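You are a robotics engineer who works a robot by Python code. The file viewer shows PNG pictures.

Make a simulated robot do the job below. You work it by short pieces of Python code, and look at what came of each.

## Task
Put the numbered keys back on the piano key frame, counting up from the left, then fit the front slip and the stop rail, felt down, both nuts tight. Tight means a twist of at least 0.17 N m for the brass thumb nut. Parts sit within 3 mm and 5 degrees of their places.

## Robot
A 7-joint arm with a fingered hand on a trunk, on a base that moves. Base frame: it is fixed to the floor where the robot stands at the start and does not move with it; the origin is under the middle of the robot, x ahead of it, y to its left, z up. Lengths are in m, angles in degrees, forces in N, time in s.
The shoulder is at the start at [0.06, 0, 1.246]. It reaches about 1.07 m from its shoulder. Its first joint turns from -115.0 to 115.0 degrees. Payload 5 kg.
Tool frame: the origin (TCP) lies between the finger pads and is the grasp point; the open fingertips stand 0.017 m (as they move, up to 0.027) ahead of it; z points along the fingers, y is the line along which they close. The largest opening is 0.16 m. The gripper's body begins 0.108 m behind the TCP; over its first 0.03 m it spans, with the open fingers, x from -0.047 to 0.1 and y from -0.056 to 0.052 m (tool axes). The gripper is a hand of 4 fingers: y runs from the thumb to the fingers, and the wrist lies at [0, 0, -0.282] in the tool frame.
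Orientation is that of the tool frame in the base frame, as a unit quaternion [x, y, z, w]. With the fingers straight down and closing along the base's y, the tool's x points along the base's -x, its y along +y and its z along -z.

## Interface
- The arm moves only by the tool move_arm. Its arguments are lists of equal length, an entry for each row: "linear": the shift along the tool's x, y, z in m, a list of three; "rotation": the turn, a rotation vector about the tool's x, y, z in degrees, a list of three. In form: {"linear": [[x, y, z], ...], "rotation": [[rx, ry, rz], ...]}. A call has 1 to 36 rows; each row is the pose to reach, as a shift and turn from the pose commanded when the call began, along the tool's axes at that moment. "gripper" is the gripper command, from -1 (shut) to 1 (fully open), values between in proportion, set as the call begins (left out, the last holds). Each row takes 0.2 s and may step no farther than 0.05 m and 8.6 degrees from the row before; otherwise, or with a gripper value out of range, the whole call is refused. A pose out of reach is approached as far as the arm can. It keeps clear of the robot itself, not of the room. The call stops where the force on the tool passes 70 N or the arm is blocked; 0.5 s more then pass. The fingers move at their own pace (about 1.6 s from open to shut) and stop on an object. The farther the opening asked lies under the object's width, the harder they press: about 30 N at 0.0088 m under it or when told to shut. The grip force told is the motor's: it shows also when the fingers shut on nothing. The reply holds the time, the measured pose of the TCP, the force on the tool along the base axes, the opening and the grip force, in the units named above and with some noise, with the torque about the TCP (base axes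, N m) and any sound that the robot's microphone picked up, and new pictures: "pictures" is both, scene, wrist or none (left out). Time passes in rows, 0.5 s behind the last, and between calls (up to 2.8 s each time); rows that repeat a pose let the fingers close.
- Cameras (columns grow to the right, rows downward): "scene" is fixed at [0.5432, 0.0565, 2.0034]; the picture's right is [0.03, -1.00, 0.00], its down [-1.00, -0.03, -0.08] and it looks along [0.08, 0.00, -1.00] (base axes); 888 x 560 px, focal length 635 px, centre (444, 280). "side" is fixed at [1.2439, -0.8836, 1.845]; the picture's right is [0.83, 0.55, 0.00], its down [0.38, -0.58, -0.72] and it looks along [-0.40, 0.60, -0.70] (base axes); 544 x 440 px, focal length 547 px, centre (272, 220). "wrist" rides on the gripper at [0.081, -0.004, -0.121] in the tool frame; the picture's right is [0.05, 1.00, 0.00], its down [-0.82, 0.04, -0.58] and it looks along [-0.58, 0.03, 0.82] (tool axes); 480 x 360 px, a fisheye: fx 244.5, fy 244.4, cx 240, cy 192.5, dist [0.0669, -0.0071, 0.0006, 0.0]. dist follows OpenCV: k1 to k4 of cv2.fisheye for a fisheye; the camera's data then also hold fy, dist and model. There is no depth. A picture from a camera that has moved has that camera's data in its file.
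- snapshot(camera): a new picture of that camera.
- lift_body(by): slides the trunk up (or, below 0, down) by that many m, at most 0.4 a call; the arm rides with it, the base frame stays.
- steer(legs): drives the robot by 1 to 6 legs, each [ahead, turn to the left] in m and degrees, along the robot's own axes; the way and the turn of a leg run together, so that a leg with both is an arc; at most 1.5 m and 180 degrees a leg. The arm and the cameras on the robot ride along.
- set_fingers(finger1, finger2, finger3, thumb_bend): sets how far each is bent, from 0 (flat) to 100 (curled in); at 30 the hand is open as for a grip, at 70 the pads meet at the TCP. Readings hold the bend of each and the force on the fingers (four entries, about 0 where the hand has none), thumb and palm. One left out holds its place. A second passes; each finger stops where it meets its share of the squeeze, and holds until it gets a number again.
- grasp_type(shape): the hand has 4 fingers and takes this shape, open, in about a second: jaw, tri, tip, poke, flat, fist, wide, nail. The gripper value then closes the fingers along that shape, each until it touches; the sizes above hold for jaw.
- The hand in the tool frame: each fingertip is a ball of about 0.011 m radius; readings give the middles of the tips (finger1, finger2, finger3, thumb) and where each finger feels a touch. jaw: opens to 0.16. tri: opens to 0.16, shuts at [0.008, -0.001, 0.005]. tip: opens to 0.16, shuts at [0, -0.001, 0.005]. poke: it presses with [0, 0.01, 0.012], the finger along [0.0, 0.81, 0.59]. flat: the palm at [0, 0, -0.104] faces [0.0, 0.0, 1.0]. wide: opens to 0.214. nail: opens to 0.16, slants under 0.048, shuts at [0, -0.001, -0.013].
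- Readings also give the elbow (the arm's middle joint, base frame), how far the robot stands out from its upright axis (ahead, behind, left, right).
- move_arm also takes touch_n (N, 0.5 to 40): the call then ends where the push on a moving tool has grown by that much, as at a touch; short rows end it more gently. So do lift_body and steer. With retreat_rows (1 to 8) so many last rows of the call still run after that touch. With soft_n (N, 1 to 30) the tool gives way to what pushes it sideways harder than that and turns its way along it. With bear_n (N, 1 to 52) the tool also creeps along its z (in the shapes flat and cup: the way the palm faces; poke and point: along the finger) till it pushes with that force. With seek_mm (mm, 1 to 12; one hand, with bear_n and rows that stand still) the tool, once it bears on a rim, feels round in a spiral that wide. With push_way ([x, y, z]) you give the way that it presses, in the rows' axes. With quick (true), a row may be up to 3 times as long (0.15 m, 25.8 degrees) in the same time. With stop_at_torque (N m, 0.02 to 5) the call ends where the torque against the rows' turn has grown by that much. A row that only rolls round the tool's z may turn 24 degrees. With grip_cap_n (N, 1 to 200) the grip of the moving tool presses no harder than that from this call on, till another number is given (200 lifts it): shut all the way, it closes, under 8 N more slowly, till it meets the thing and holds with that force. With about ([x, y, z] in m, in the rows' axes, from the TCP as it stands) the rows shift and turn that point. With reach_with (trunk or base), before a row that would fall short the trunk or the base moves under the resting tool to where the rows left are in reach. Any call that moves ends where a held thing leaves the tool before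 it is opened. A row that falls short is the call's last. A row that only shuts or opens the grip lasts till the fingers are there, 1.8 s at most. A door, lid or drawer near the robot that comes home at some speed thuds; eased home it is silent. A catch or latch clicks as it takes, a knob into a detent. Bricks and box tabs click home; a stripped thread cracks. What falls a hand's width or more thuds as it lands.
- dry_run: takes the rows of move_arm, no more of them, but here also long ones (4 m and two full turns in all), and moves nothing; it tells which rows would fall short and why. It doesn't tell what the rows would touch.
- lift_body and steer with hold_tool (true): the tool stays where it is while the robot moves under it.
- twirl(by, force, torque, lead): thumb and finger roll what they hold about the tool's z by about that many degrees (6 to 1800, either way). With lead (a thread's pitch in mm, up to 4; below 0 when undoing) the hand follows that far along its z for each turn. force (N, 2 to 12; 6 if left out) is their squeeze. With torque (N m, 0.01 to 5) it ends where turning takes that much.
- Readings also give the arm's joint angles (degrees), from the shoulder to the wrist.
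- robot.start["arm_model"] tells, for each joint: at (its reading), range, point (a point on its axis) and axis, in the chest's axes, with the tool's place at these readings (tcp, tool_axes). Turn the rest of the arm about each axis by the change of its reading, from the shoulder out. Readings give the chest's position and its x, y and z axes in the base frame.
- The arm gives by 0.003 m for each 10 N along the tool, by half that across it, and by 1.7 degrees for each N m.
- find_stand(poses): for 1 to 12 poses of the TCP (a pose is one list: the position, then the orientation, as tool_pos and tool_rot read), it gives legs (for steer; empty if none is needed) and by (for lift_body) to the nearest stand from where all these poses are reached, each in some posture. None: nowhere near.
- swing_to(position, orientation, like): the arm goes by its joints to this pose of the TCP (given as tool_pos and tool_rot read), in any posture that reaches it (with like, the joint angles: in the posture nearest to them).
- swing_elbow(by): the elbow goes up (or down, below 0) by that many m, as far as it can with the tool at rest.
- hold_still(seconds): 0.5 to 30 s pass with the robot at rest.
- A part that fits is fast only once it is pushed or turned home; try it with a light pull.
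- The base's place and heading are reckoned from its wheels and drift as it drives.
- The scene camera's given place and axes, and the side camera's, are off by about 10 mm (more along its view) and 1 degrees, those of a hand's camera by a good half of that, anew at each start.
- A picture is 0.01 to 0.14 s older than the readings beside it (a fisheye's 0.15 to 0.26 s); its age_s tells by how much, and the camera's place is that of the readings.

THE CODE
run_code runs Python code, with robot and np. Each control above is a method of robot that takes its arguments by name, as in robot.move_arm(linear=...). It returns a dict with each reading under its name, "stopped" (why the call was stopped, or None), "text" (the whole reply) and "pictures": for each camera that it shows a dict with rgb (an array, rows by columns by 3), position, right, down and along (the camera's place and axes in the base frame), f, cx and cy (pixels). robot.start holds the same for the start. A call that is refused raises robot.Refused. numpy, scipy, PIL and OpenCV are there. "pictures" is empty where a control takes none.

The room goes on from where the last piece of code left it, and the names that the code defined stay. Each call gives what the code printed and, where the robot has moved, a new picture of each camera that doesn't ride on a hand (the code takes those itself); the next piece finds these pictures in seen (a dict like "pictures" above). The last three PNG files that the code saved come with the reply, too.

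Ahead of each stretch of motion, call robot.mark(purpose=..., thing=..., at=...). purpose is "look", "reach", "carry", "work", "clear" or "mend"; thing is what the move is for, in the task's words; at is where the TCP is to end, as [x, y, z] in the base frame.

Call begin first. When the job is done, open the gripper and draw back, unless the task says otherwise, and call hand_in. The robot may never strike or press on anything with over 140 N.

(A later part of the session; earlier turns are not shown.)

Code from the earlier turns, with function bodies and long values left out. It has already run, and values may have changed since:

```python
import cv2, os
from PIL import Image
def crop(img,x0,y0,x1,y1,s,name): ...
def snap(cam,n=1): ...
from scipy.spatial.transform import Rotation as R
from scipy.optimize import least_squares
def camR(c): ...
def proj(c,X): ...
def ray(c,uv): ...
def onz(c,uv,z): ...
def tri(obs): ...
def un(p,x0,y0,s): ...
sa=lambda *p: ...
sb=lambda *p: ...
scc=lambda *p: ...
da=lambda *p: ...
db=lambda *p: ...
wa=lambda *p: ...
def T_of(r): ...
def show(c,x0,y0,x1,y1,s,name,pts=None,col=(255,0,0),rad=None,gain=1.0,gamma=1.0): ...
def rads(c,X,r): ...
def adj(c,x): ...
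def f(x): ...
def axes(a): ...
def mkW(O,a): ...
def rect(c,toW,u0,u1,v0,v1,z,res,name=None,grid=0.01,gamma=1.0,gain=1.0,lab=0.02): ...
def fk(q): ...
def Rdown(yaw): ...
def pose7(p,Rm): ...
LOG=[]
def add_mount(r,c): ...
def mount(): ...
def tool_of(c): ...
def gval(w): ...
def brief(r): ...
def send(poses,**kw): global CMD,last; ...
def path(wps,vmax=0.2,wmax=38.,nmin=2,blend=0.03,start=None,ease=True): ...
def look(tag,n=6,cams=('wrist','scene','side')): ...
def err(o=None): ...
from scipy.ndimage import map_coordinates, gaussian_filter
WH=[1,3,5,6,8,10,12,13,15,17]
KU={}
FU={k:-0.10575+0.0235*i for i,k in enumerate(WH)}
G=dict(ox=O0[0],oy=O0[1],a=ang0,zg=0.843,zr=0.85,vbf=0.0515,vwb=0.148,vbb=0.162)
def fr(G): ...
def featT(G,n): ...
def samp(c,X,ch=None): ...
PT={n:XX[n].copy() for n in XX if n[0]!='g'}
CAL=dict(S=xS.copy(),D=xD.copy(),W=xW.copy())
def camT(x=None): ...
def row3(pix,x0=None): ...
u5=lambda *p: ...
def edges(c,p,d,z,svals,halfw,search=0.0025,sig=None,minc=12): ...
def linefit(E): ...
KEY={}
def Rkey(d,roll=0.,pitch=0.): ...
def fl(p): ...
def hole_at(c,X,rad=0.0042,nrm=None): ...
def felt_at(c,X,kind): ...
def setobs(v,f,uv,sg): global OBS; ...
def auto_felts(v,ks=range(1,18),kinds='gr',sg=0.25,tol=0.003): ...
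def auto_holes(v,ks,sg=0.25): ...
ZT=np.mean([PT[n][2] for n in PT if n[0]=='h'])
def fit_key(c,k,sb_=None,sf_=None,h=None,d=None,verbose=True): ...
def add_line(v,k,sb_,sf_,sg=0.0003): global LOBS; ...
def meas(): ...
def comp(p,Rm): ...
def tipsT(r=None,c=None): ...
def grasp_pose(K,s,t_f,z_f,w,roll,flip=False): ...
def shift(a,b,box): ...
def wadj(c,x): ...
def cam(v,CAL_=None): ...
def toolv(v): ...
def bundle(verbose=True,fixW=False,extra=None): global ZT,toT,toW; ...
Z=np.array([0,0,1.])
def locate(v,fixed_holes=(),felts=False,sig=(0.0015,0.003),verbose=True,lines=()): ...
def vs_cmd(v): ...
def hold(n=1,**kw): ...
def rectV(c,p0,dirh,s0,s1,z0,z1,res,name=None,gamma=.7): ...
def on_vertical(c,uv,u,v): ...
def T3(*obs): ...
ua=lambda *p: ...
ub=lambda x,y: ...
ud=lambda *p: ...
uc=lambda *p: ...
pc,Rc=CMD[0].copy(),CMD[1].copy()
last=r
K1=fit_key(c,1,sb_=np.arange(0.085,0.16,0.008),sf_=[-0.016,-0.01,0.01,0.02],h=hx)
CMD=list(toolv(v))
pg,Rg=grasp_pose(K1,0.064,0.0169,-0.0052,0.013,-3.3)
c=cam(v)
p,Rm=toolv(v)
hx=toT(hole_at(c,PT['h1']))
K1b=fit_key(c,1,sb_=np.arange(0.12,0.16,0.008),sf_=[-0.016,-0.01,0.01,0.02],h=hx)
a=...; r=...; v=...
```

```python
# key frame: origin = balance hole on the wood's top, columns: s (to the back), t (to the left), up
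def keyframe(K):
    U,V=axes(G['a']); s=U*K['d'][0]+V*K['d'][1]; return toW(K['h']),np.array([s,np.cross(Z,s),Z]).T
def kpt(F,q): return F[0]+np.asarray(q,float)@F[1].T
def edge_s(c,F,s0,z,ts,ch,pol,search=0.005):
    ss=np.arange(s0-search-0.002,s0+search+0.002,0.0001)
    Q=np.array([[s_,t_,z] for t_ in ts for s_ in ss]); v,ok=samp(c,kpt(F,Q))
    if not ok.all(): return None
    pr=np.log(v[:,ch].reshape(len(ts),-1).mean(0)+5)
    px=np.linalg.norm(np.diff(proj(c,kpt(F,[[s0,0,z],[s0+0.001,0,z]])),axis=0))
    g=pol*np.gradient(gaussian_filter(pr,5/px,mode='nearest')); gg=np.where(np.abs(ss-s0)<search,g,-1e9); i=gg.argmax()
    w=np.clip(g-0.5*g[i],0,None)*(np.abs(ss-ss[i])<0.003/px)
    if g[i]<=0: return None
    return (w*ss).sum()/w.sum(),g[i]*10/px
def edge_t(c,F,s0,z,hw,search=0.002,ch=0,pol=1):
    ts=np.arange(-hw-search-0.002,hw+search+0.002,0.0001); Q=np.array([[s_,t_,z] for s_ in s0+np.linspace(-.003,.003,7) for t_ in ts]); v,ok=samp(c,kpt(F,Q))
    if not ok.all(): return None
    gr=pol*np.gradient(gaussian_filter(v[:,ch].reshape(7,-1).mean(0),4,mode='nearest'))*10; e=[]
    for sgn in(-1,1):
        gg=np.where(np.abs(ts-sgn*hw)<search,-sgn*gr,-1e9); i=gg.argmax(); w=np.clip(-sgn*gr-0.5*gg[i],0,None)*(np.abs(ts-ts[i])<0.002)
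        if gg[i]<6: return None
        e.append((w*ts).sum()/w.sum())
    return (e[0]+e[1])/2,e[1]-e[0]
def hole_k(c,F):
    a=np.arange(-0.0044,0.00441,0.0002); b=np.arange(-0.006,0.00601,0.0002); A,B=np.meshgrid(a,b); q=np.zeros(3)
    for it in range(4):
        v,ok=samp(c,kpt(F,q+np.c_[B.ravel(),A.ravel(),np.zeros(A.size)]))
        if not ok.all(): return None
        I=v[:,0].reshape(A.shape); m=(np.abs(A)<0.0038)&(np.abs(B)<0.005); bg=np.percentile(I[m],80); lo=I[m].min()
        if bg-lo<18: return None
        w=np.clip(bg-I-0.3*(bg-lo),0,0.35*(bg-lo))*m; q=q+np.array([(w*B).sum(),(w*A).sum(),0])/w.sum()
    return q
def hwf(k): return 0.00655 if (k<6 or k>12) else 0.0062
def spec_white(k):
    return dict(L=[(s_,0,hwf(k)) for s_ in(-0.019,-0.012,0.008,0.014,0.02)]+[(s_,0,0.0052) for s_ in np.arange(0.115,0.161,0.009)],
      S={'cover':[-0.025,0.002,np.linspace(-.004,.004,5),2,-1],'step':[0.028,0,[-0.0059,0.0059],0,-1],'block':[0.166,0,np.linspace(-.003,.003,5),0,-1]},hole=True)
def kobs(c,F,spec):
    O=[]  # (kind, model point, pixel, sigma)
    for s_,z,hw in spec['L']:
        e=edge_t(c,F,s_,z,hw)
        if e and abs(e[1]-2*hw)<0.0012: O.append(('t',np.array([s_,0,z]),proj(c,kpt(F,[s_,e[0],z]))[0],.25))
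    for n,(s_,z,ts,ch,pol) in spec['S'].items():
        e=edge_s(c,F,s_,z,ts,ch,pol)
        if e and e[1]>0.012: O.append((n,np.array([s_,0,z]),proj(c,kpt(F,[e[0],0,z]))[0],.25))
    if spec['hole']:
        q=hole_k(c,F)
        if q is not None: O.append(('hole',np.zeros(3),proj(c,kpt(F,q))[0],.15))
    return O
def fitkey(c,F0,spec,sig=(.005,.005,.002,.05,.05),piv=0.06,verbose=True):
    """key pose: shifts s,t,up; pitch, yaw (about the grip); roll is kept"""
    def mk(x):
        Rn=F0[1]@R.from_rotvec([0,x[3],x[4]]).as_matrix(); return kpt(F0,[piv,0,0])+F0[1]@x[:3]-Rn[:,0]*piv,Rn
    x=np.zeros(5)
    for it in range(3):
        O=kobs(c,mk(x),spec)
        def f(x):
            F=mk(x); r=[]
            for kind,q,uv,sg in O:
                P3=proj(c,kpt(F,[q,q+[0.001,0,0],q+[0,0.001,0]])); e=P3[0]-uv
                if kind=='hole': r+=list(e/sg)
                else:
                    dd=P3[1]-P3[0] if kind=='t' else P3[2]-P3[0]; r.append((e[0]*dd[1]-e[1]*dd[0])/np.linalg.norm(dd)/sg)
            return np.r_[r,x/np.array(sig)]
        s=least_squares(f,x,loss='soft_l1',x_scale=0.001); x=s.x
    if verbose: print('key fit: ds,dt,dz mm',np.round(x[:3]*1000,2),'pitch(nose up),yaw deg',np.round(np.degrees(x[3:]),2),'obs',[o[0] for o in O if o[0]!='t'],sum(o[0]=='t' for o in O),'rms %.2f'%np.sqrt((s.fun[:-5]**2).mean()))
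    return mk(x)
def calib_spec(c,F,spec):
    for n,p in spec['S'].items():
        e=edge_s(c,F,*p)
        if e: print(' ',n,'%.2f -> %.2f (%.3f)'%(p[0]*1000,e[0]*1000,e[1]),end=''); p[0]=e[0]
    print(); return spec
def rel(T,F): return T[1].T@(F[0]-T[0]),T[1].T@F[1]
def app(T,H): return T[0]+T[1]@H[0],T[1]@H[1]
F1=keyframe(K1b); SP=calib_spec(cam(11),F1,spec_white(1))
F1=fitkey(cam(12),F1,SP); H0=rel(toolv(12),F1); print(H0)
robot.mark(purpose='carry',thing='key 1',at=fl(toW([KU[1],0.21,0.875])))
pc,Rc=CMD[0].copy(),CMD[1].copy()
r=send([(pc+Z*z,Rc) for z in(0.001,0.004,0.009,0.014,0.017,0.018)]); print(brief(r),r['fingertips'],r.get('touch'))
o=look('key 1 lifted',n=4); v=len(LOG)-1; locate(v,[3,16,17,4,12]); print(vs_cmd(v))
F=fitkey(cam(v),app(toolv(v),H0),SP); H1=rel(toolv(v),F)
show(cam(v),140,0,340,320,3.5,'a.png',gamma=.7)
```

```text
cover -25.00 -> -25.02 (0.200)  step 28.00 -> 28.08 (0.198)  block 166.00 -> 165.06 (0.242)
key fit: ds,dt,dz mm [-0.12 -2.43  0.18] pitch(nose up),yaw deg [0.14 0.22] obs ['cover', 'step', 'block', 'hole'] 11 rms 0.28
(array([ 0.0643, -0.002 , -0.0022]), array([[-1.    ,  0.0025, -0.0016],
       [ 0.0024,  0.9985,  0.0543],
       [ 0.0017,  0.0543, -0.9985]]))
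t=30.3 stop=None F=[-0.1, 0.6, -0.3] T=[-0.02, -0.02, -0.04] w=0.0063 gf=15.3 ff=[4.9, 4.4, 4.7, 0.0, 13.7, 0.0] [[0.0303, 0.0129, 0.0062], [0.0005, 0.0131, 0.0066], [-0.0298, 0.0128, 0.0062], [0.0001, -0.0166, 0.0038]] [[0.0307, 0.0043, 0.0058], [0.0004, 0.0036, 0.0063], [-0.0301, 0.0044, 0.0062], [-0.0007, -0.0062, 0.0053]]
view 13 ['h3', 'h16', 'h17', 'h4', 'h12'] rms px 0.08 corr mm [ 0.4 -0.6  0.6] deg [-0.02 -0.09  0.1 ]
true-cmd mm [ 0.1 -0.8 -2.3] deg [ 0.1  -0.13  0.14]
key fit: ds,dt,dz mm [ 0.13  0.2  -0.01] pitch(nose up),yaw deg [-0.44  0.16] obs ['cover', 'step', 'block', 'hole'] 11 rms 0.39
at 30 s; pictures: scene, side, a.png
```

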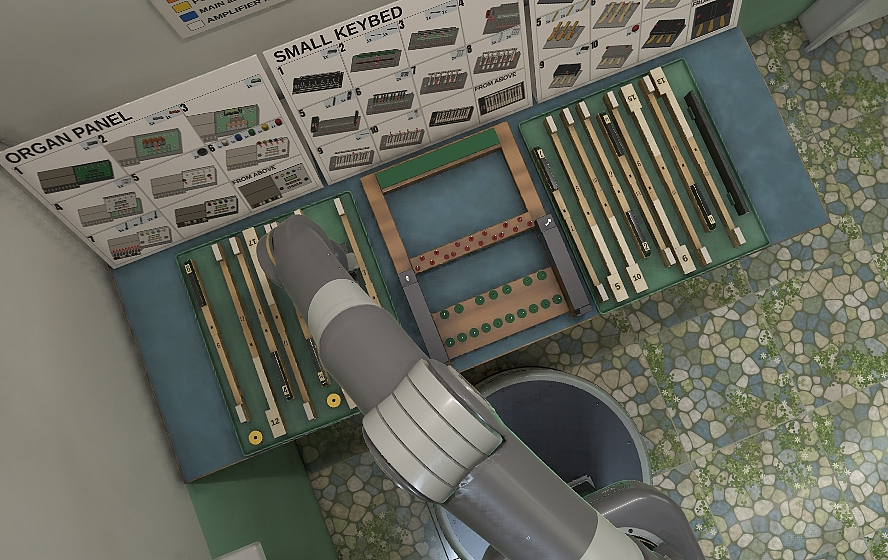

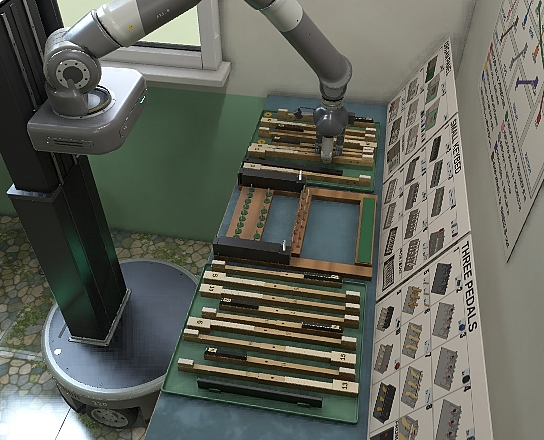

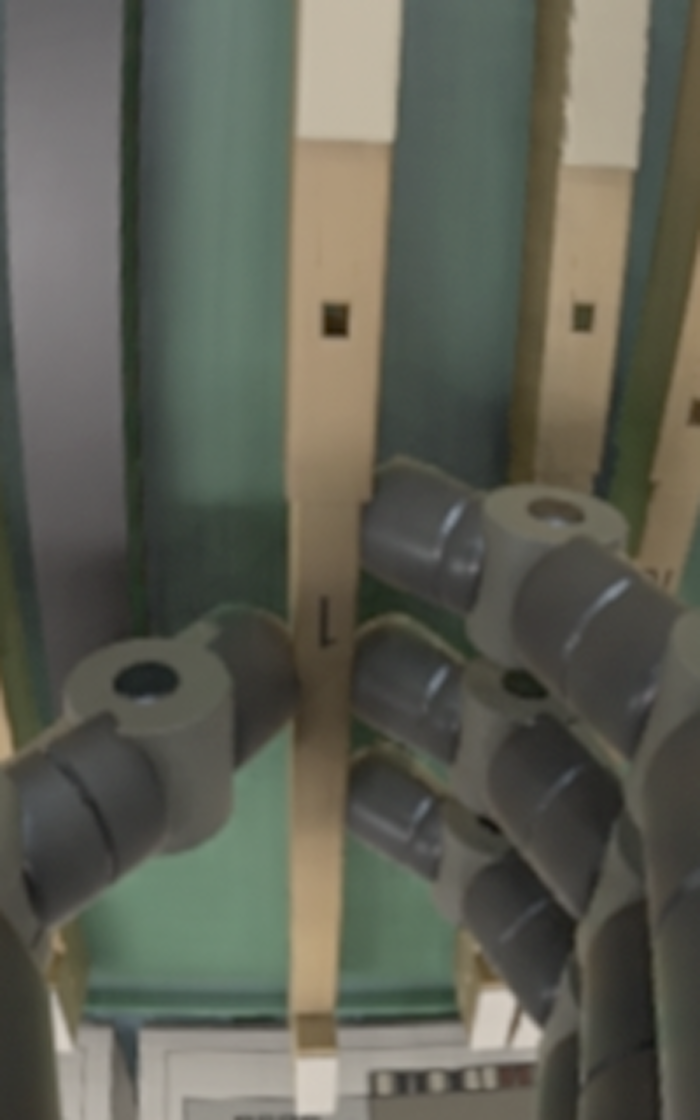

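```python
def rectK(c,F,s0,s1,t0,t1,z=0,rs=0.0003,rt=0.00006,gamma=.7):
    ss=np.arange(s1,s0,-rs); ts=np.arange(t1,t0,-rt); TT,SS=np.meshgrid(ts,ss)
    p=proj(c,kpt(F,np.c_[SS.ravel(),TT.ravel(),np.full(SS.size,z)])).astype(np.float32)
    im=cv2.remap(c['rgb'],p[:,0].reshape(SS.shape),p[:,1].reshape(SS.shape),cv2.INTER_CUBIC)
    im=np.clip(255*(im.astype(np.float32)/255)**gamma,0,255).astype(np.uint8)
    for k in range(int(np.ceil(t0/.001)),int(t1/.001)+1):
        x=int(round((t1-k*.001)/rt)); cv2.line(im,(x,0),(x,10 if k%5==0 else 5),(255,255,0),1)
        if k%5==0: cv2.putText(im,'%d'%k,(x-6,22),0,0.38,(255,255,0),1,cv2.LINE_AA)
    for k in range(int(np.ceil(s0/.02)),int(s1/.02)+1):
        y=int(round((s1-k*.02)/rs)); cv2.line(im,(0,y),(6,y),(255,255,0),1); cv2.putText(im,'%d'%(k*20),(8,y+4),0,0.38,(255,255,0),1,cv2.LINE_AA)
    return im
ims=[rectK(cam(11),keyframe(K1b),-0.05,0.24,-0.012,0.012),rectK(cam(12),F1,-0.05,0.24,-0.012,0.012),rectK(cam(13),F,-0.05,0.24,-0.012,0.012)]
Image.fromarray(np.hstack(ims)).save('a.png')
for v_,F_ in((11,keyframe(K1b)),(12,F1),(13,F)):
    c=cam(v_); print(v_,'camera in key frame',np.round(F_[1].T@(c['position']-F_[0])*1000,1))
    ts=np.arange(-0.0095,0.0096,0.0005)
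    for s0,s1 in((0.006,0.02),(0.12,0.16)):
        pr=np.mean([samp(c,kpt(F_,np.c_[np.full(len(ts),s_),ts,0*ts]))[0][:,0] for s_ in np.linspace(s0,s1,12)],0); print(np.round(pr).astype(int))
```

```text
11 camera in key frame [-25.   -9.5 123.3]
[ 47  46  45  45  48  59  86 113 127 129 129 128 128 129 129 128 127 127 126 125 124 123 123 122 122 121 120 120 119 117 112  99  73  45  30  28  28  28  29]
[ 59  58  58  58  59  61  66  80  97 119 135 147 151 152 152 152 151 151 151 151 150 150 149 149 148 148 145 139 127 109  87  68  54  48  46  46  46  47  48]
12 camera in key frame [-24.9  -7.  122.3]
[ 54  53  52  53  57  72 100 126 138 140 139 138 138 138 137 137 137 137 136 135 134 134 133 132 132 131 131 130 130 128 124 109  80  49  34  31  32  33  33]
[ 66  65  64  64  64  66  69  82 100 127 147 158 161 162 162 161 161 160 160 159 159 158 157 156 156 156 155 149 137 116  92  71  58  52  50  50  51  51  52]
13 camera in key frame [-24.   -6.9 122.9]
[ 55  55  56  58  64  77 100 124 137 139 138 137 136 135 135 135 135 134 134 133 133 132 132 131 131 130 129 128 127 126 122 109  81  52  37  35  35  35  36]
[ 67  66  66  66  68  71  80  93 112 131 145 153 158 159 159 158 158 158 157 157 156 156 155 155 155 155 154 150 141 124 103  81  64  55  51  50  50  50  50]
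at 30 s; pictures: a.png
```

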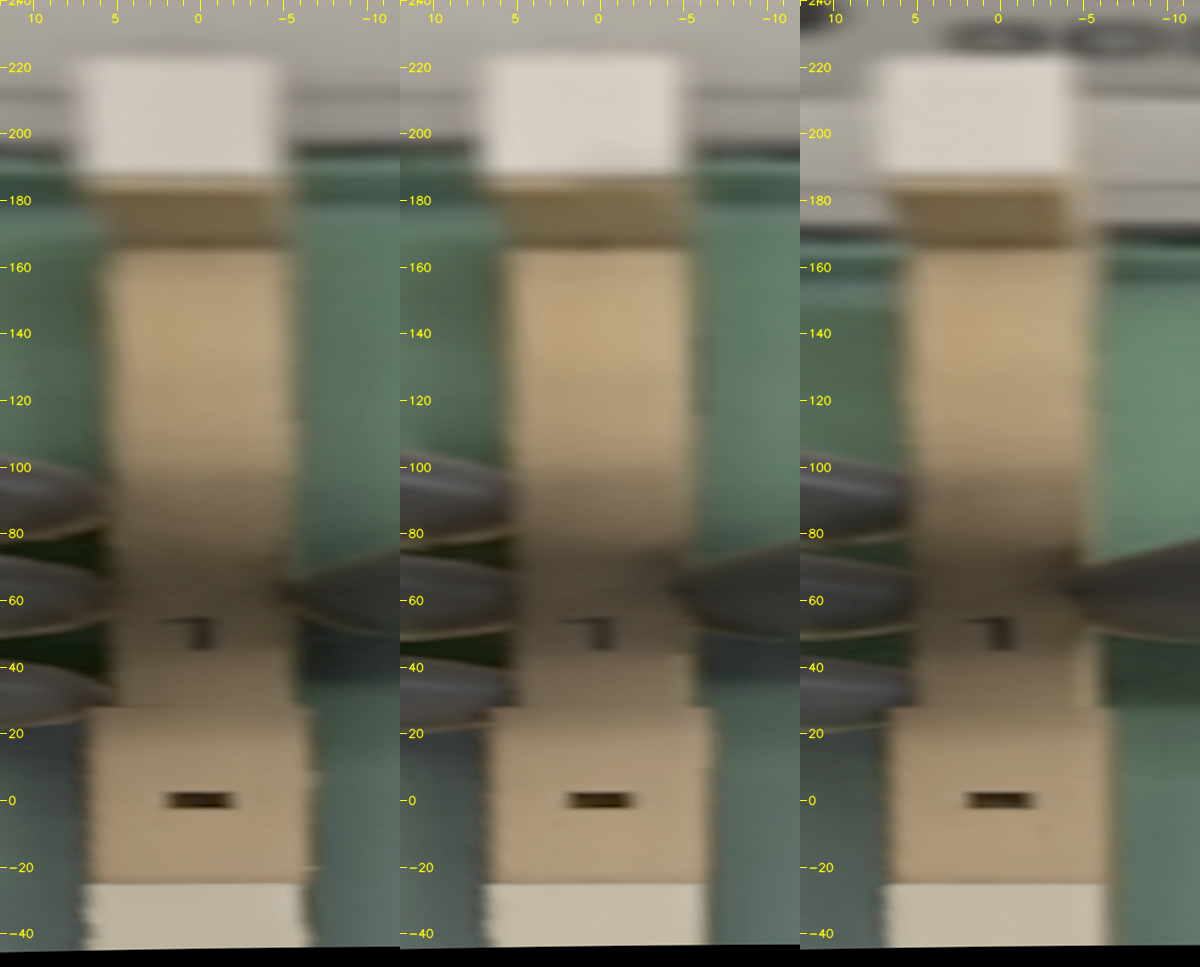

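```python
def sil(c,F,s0,s1,hw):
    ts=np.arange(-hw-0.005,hw+0.005,0.0001); Q=np.array([[s_,t_,0] for s_ in np.linspace(s0,s1,14) for t_ in ts]); v,ok=samp(c,kpt(F,Q))
    pr=(v[:,0]-v[:,1]).reshape(14,-1).mean(0); gr=np.gradient(gaussian_filter(pr,3,mode='nearest')); e=[]
    for sgn in(-1,1):
        gg=np.where(np.abs(ts-sgn*hw)<0.003,-sgn*gr,-1e9); i=gg.argmax(); w=np.clip(-sgn*gr-0.4*gg[i],0,None)*(np.abs(ts-ts[i])<0.002); e.append((w*ts).sum()/w.sum())
    return np.round(np.array(e)*1000,2)
for v_,F_ in((11,keyframe(K1b)),(12,F1),(13,F)):
    c=cam(v_); print(v_,'hole',np.round(hole_k(c,F_)*1000,2),'sil',sil(c,F_,-0.02,-0.006,.00655),sil(c,F_,0.006,0.018,.00655),sil(c,F_,0.115,0.135,.0052),sil(c,F_,0.135,0.155,.0052))
    print('   block top',[np.round(np.array(edge_t(c,F_,s_,0.014,0.0052,ch=2))*1000,2) if edge_t(c,F_,s_,0.014,0.0052,ch=2) else None for s_ in(0.172,0.18,0.188)])
print(edge_s(cam(11),keyframe(K1b),0.186,0,[-.002,0,.002],2,1,0.008))
```

```text
11 hole [0.   0.02 0.  ] sil [-6.77  6.71] [-6.81  6.75] [-5.71  5.46] [-5.69  5.63]
   block top [array([-0.02, 10.46]), array([ 0.06, 10.1 ]), array([ 0.09, 10.37])]
12 hole [-0. -0.  0.] sil [-6.68  6.68] [-6.77  6.72] [-5.68  5.48] [-5.7   5.63]
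   block top [array([ 0.16, 10.49]), array([ 0.24, 10.29]), array([ 0.14, 10.2 ])]
13 hole [0.02 0.03 0.  ] sil [-6.89  6.64] [-6.89  6.72] [-5.66  5.68] [-5.65  5.75]
   block top [array([ 0.57, 10.  ]), array([ 0.63, 10.11]), array([ 0.62, 10.23])]
(np.float64(0.18386735014521302), np.float64(0.3446233511363355))
at 30 s; pictures: none, as the robot has not moved
```

```python
def rollF(F,deg): return F[0],F[1]@R.from_rotvec([deg,0,0],degrees=True).as_matrix()
H=rel(toolv(13),rollF(F,-1.0)); CMD=list(toolv(13))   # -1 about s: top to the left
def seat(k,up=0.,pitch=0.,du=0.,dv=0.,yaw=0.):
    """key frame with the hole's foot 'up' over its felt; pitch>0 = nose down"""
    U,V=axes(G['a']); Rk=R.from_rotvec(Z*yaw,degrees=True).as_matrix()@np.array([V,-U,Z]).T@R.from_rotvec([0,-pitch,0],degrees=True).as_matrix()
    foot=toW(featT(G,('r',k))+[du,dv,up]); return foot+Rk[:,2]*0.020,Rk
def tool_for(Fk,H): Rt=Fk[1]@H[1].T; return Fk[0]-Rt@H[0],Rt
print(toT(kpt(seat(1,0,3.3),[-0.146,0,-0.02])))
ph,Rh=tool_for(seat(1,0.029),H)
pc=CMD[0]; zc=0.955
w1=np.r_[pc[:2],zc]; w2=np.r_[ph[:2],zc]
r=send(path([(w1,CMD[1]),(w2,Rh),(ph,Rh)],vmax=0.13,blend=0.018)+[(ph,Rh)]*2); print(brief(r))
o=look('key 1 over pins',n=6); v=len(LOG)-1; c=cam(v)
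show(c,0,0,480,360,2.5,'a.png',proj(c,toW([featT(G,('r',k)) for k in range(1,18)])),col=(255,255,0),gamma=.8)
locate(v,felts=[('r',k) for k in range(2,18)]); print(vs_cmd(v))
F=fitkey(cam(v),app(toolv(v),H),SP)
def report(F,k):
    foot=toT(kpt(F,[0,0,-0.02])); sf=-(G['vwb'] if k in WH else G['vbb']-G['vbf']); front=toT(kpt(F,[sf,-(FU[k]-KU[k]),-0.02])); tgt=featT(G,('r',k))
    print('hole foot off pin (u,v,up) mm',np.round((foot-tgt)*1000,2),'front off pin',np.round((front-[FU[k],0 if k in WH else G['vbf'],G['zr']])*1000,2))
report(F,1)
```

```text
[-0.1104  0.0006  0.8481]
t=33.6 stop=None F=[-0.7, 0.5, -0.5] T=[0.03, -0.01, -0.01] w=0.0063 gf=15.1 ff=[4.7, 4.3, 4.5, 0.1, 13.5, 0.0]
view 14 ['r2', 'r3', 'r4', 'r5', 'r6', 'r7', 'r8', 'r9', 'r10', 'r11', 'r12', 'r14'] rms px 0.03 corr mm [-0.4 -1.3  1. ] deg [-0.04 -0.05 -0.  ]
true-cmd mm [-1.1  0.6  0.8] deg [0.03 0.06 0.14]
key fit: ds,dt,dz mm [ 0.13  0.06 -0.16] pitch(nose up),yaw deg [-0.05  0.15] obs ['cover', 'step', 'block', 'hole'] 10 rms 0.96
hole foot off pin (u,v,up) mm [-0.88  0.76 29.54] front off pin [-0.14  0.79 29.34]
at 34 s; pictures: scene, side, a.png
```

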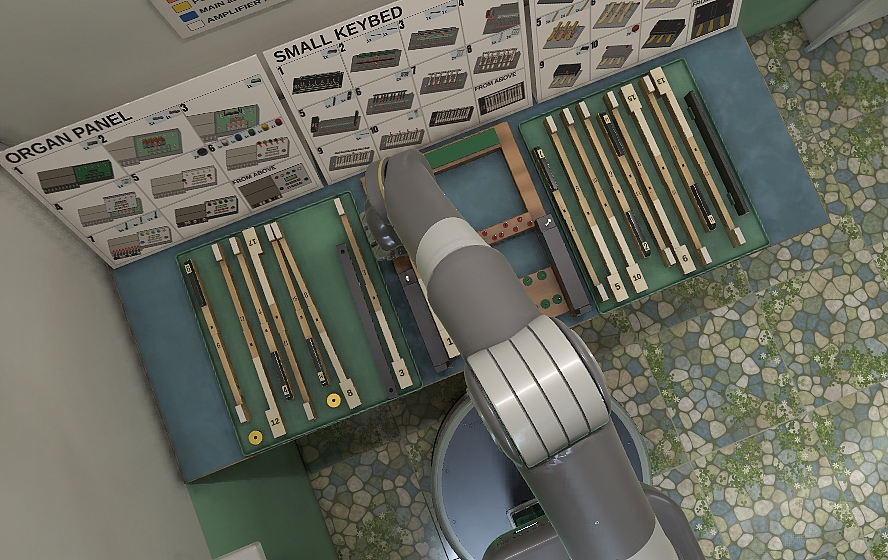

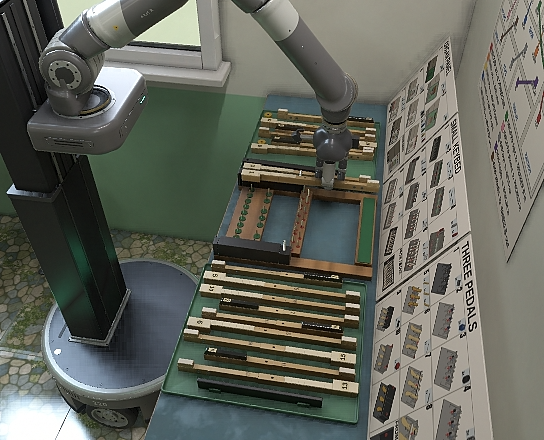

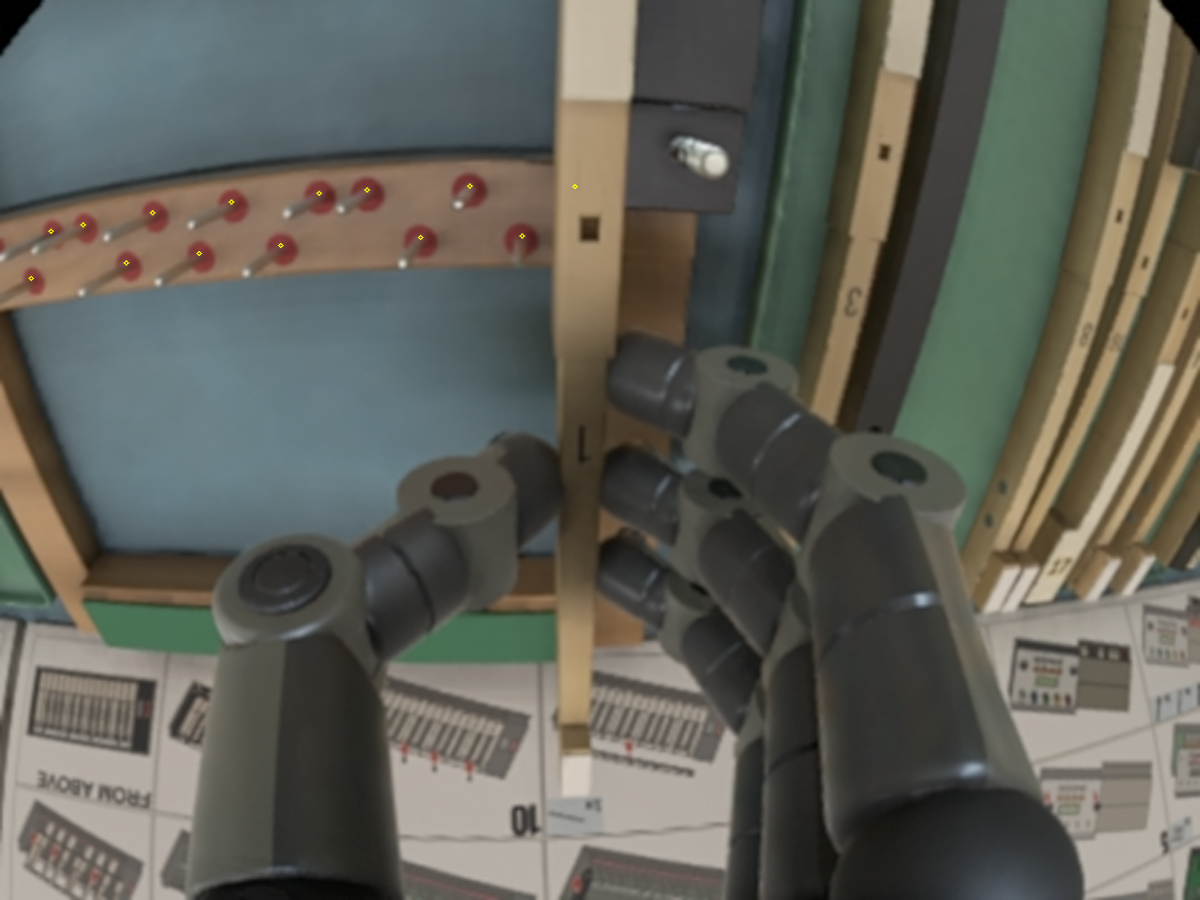

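```python
CMD=list(toolv(v))
Fm=fitkey(cam(v),app(toolv(v),H),SP,sig=(.002,.002,.001,.02,.001)); report(Fm,1); H=rel(toolv(v),Fm)
ups=[0.0285,0.0265,0.024,0.021,0.018,0.015,0.0125,0.0105,0.0085,0.0065,0.0045,0.0028,0.0015,0.0007]
r=send([tool_for(seat(1,u_),H) for u_ in ups],touch_n=2.5); print(brief(r),r['fingertips'],r.get('touch'))
o=look('key 1 on pins',n=6); v=len(LOG)-1; c=cam(v)
locate(v,felts=[('r',k) for k in range(2,18)]); print(vs_cmd(v))
F=fitkey(cam(v),app(toolv(v),H),SP); report(F,1)
show(cam(v),120,0,340,330,3.5,'a.png',gamma=.8)
show(o['side'],225,150,390,215,7,'b.png',gamma=.7)
```

```text
key fit: ds,dt,dz mm [ 0.14  0.03 -0.2 ] pitch(nose up),yaw deg [-0.08  0.09] obs ['cover', 'step', 'block', 'hole'] 10 rms 1.01
hole foot off pin (u,v,up) mm [-0.92  0.78 29.46] front off pin [-0.33  0.8  29.17]
t=36.6 stop=None F=[-0.4, 0.6, -0.6] T=[-0.01, -0.02, 0.01] w=0.0061 gf=14.6 ff=[4.7, 3.9, 4.6, 0.0, 13.2, 0.1] [[0.0298, 0.012, 0.0074], [0.0005, 0.0131, 0.0066], [-0.0298, 0.0128, 0.0062], [0.0001, -0.0166, 0.0038]] [[0.0302, 0.0035, 0.0065], [-0.0002, 0.0036, 0.0063], [-0.0303, 0.0041, 0.0055], [-0.0007, -0.0066, 0.0051]]
view 15 ['r2', 'r3', 'r4', 'r5', 'r6', 'r7', 'r8', 'r9', 'r10', 'r11', 'r12'] rms px 0.04 corr mm [-1.6 -0.   0.9] deg [-0.01 -0.02  0.08]
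true-cmd mm [0.4 0.9 2.3] deg [-0.27  0.29 -0.19]
key fit: ds,dt,dz mm [ 0.01 -0.24  1.13] pitch(nose up),yaw deg [ 0.59 -0.12] obs ['cover', 'step', 'block', 'hole'] 11 rms 1.65
hole foot off pin (u,v,up) mm [0.22 0.62 5.03] front off pin [-0.59  0.61  7.19]
at 37 s; pictures: scene, side, a.png, b.png
```

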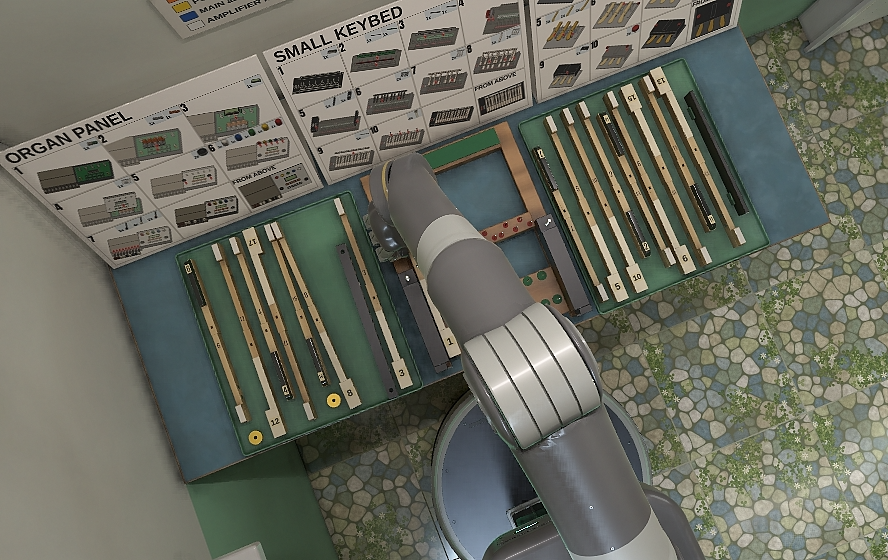

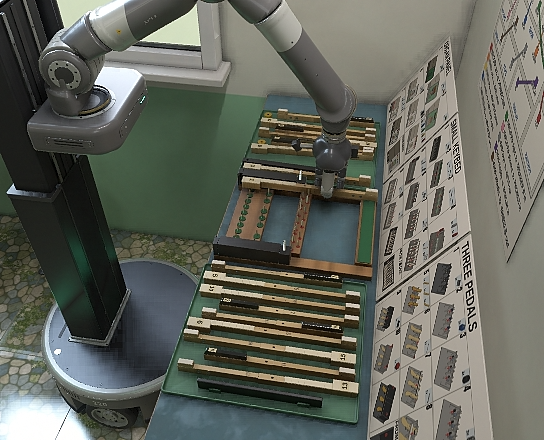

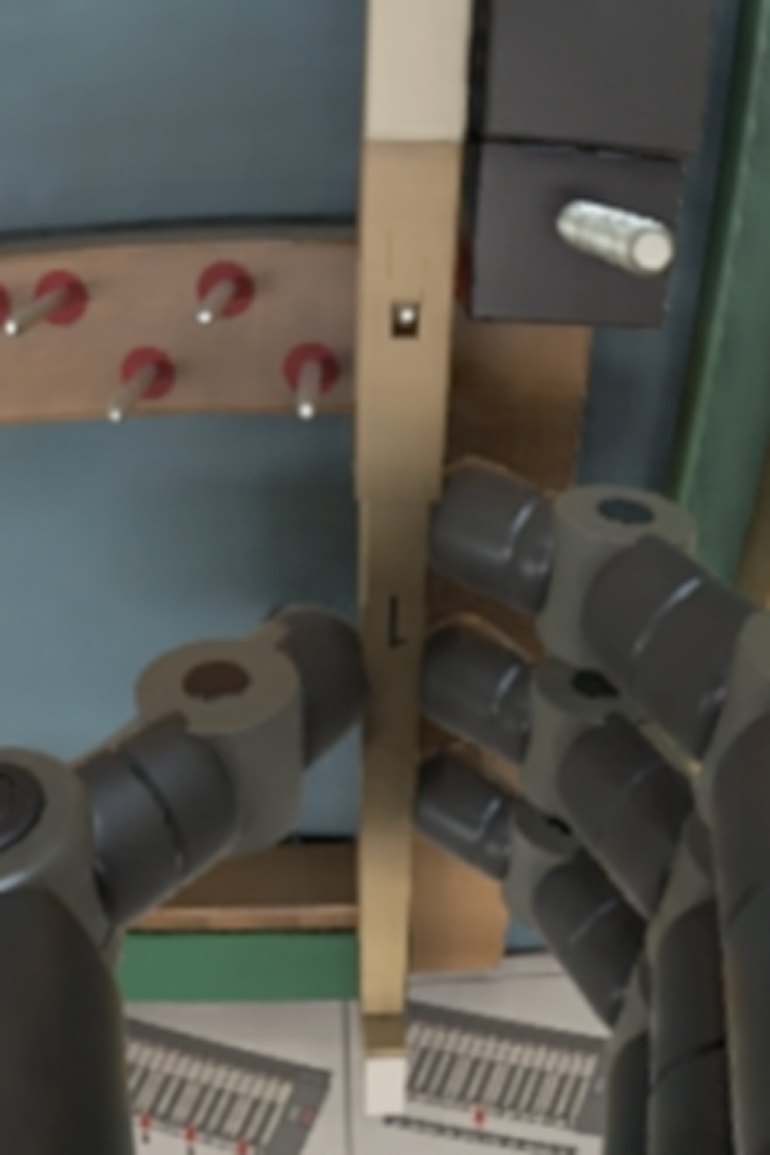

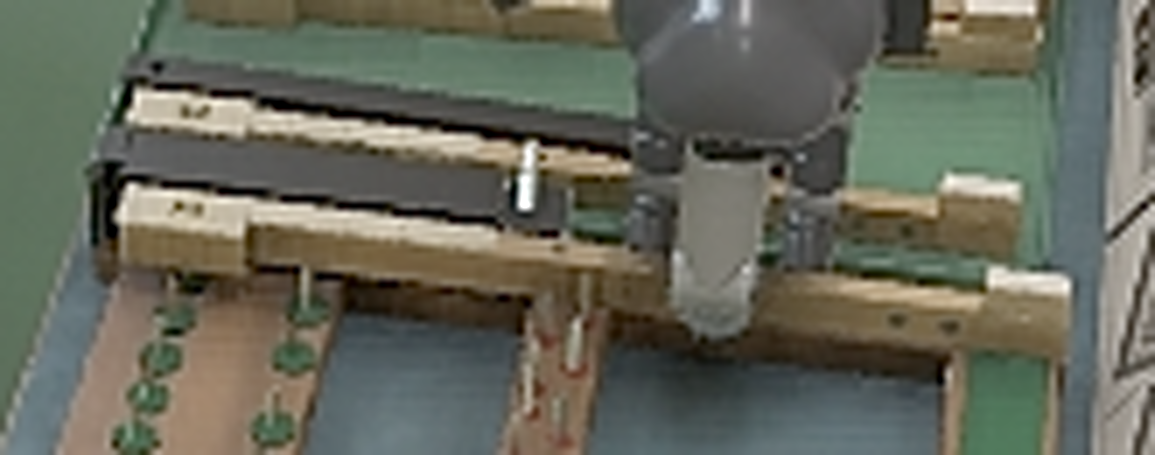

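```python
F16=keyframe(KEY[16]); F2=keyframe(KEY[2])
ims=[rectK(cam(0),F2,-0.15,0.02,-0.02,0.02,0,0.0002,0.0002),rectK(cam('S'),F16,-0.15,0.02,-0.02,0.02,0,0.0002,0.0002,.6),rectK(cam(2),F16,-0.15,0.02,-0.02,0.02,0,0.0002,0.0002),rectK(cam('D'),F2,-0.15,0.02,-0.03,0.03,0,0.0002,0.0002,.6),rectK(cam('S'),F2,-0.15,0.02,-0.02,0.02,0,0.0002,0.0002,.6)]
Image.fromarray(np.hstack(ims)).save('a.png')
for v_,F_ in((0,F2),('S',F16),(2,F16),('D',F2),('S',F2)):
    c=cam(v_); print(v_,np.round(F_[1].T@(c['position']-F_[0])*1000,1),edge_s(c,F_,-0.038,0,[-.002,0,.002],0,1,0.01))
a=rectV(cam(4),KEY[16]['h']+[0.005,0,0],KEY[16]['d'],-0.07,0.0,0.835,0.885,0.0001)
b=rectV(cam(4),KEY[4]['h']+[0.005,0,0],KEY[4]['d'],-0.09,-0.02,0.835,0.885,0.0001)
Image.fromarray(np.vstack([a[:,:690],b[:,:690]])).save('b.png')
```

```text
0 [-167.2  137.8  336.6] (np.float64(-0.03912884075926436), np.float64(0.403275531525862))
S [-146.9 -225.7 1159.7] (np.float64(-0.041264922011496966), np.float64(0.5846595704278331))
2 [-36.4 -63.1 170.9] (np.float64(-0.04200957229226372), np.float64(0.2727205731841681))
D [ 123.1 -730.7  993.3] (np.float64(-0.04216799888371233), np.float64(1.1169370834963408))
S [-146.4  408.3 1159.7] (np.float64(-0.040577294896540016), np.float64(0.5406077934222688))
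at 37 s; pictures: a.png, b.png
```

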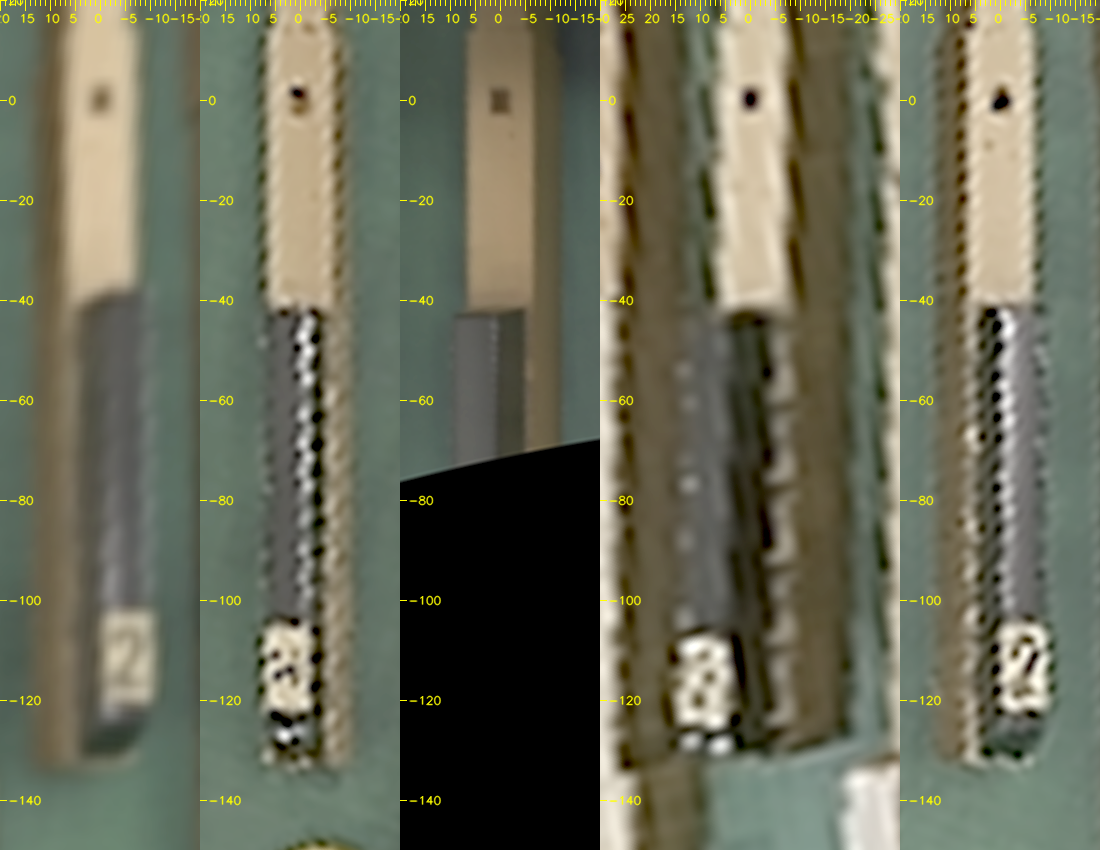

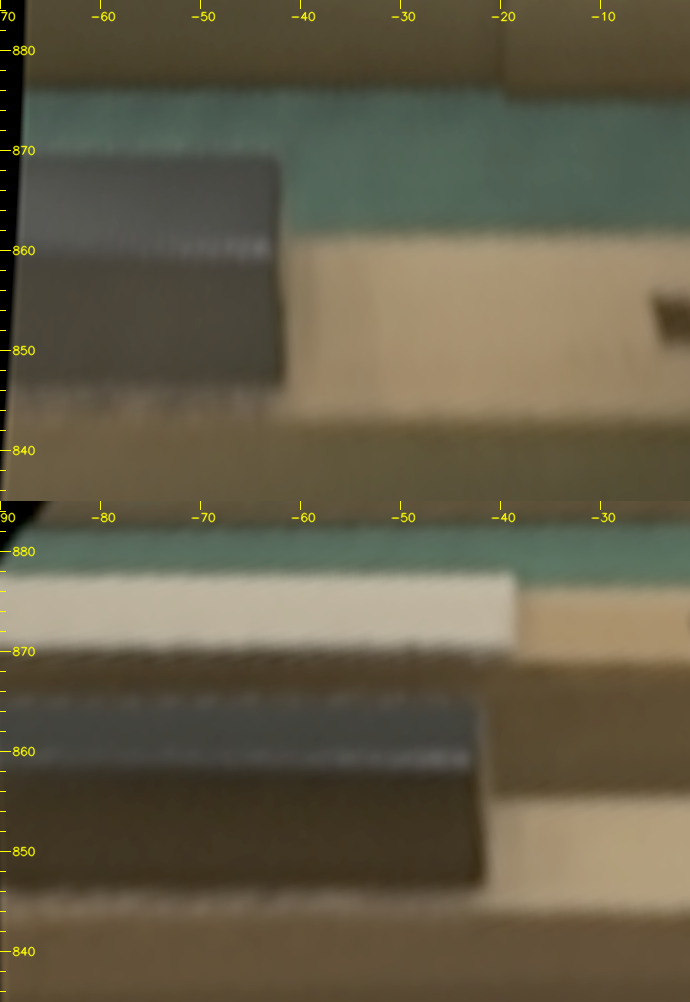

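```python
CMD=list(toolv(15))
robot.mark(purpose='clear',thing='key 1',at=fl(CMD[0]+Z*0.05))
r=hold(1,gripper=gval(0.016)); print(brief(r))
o=look('key 1 released',n=4,cams=('wrist','side')); v=len(LOG)-1; locate(v,felts=[('r',k) for k in range(2,18)])
a=show(cam(v),120,0,340,330,3,None,gamma=.8)
ROLL=-5.0
def grip_pose(K,s,zball,w,flip=False,roll=None,lat=0.):
    """TCP pose with the key's middle midway between the pads; zball = height of the ball centres over the wood's top"""
    d=-K['d'] if flip else K['d']; Rm=Rkey(d,ROLL if roll is None else roll); R00=Rkey(d)
    mid=toW(K['h']+np.r_[K['d']*s,zball])+R00[:,1]*lat
    return mid-Rm@np.array([0,-0.0005,0.005]),Rm
pg,Rg=grip_pose(KEY[2],-0.078,0.0065,0.012)
robot.mark(purpose='reach',thing='key 2',at=fl(pg))
pc=CMD[0]; zc=0.945
r=send(path([(np.r_[pc[:2],zc],CMD[1]),(np.r_[pg[:2],zc],Rg),(pg+Z*0.022,Rg)],vmax=0.2,blend=0.035)+[(pg+Z*0.022,Rg)]*2,gripper=gval(0.012)); print(brief(r))
o=look('over key 2',n=6); v=len(LOG)-1
show(cam(v),0,0,480,360,2.5,'b.png',proj(cam(v),[PT[n] for n in PT]),gamma=.8)
Image.fromarray(a).save('a.png')
rect(adj(o['scene'],CAL['S']),toW,-0.16,0.16,-0.06,0.36,0.8775,0.0004,'c.png',gamma=.8)
```

```text
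t=37.8 stop=None F=[0.2, 0.4, -0.9] T=[0.01, -0.03, -0.02] w=0.0146 gf=0.0 ff=[0.0, 0.1, 0.0, 0.0, 0.0, 0.1]
view 16 ['r2', 'r3', 'r4', 'r5', 'r6', 'r7', 'r8', 'r9', 'r10', 'r11', 'r12'] rms px 0.05 corr mm [-1.5  0.6  1.5] deg [ 0.01 -0.02  0.04]
t=41.9 stop=None F=[0.1, 0.3, 0.9] T=[-0.01, 0.0, -0.02] w=0.0115 gf=0.1 ff=[0.0, 0.1, 0.0, 0.1, 0.0, 0.1]
at 42 s; pictures: scene, side, b.png, a.png, c.png
```

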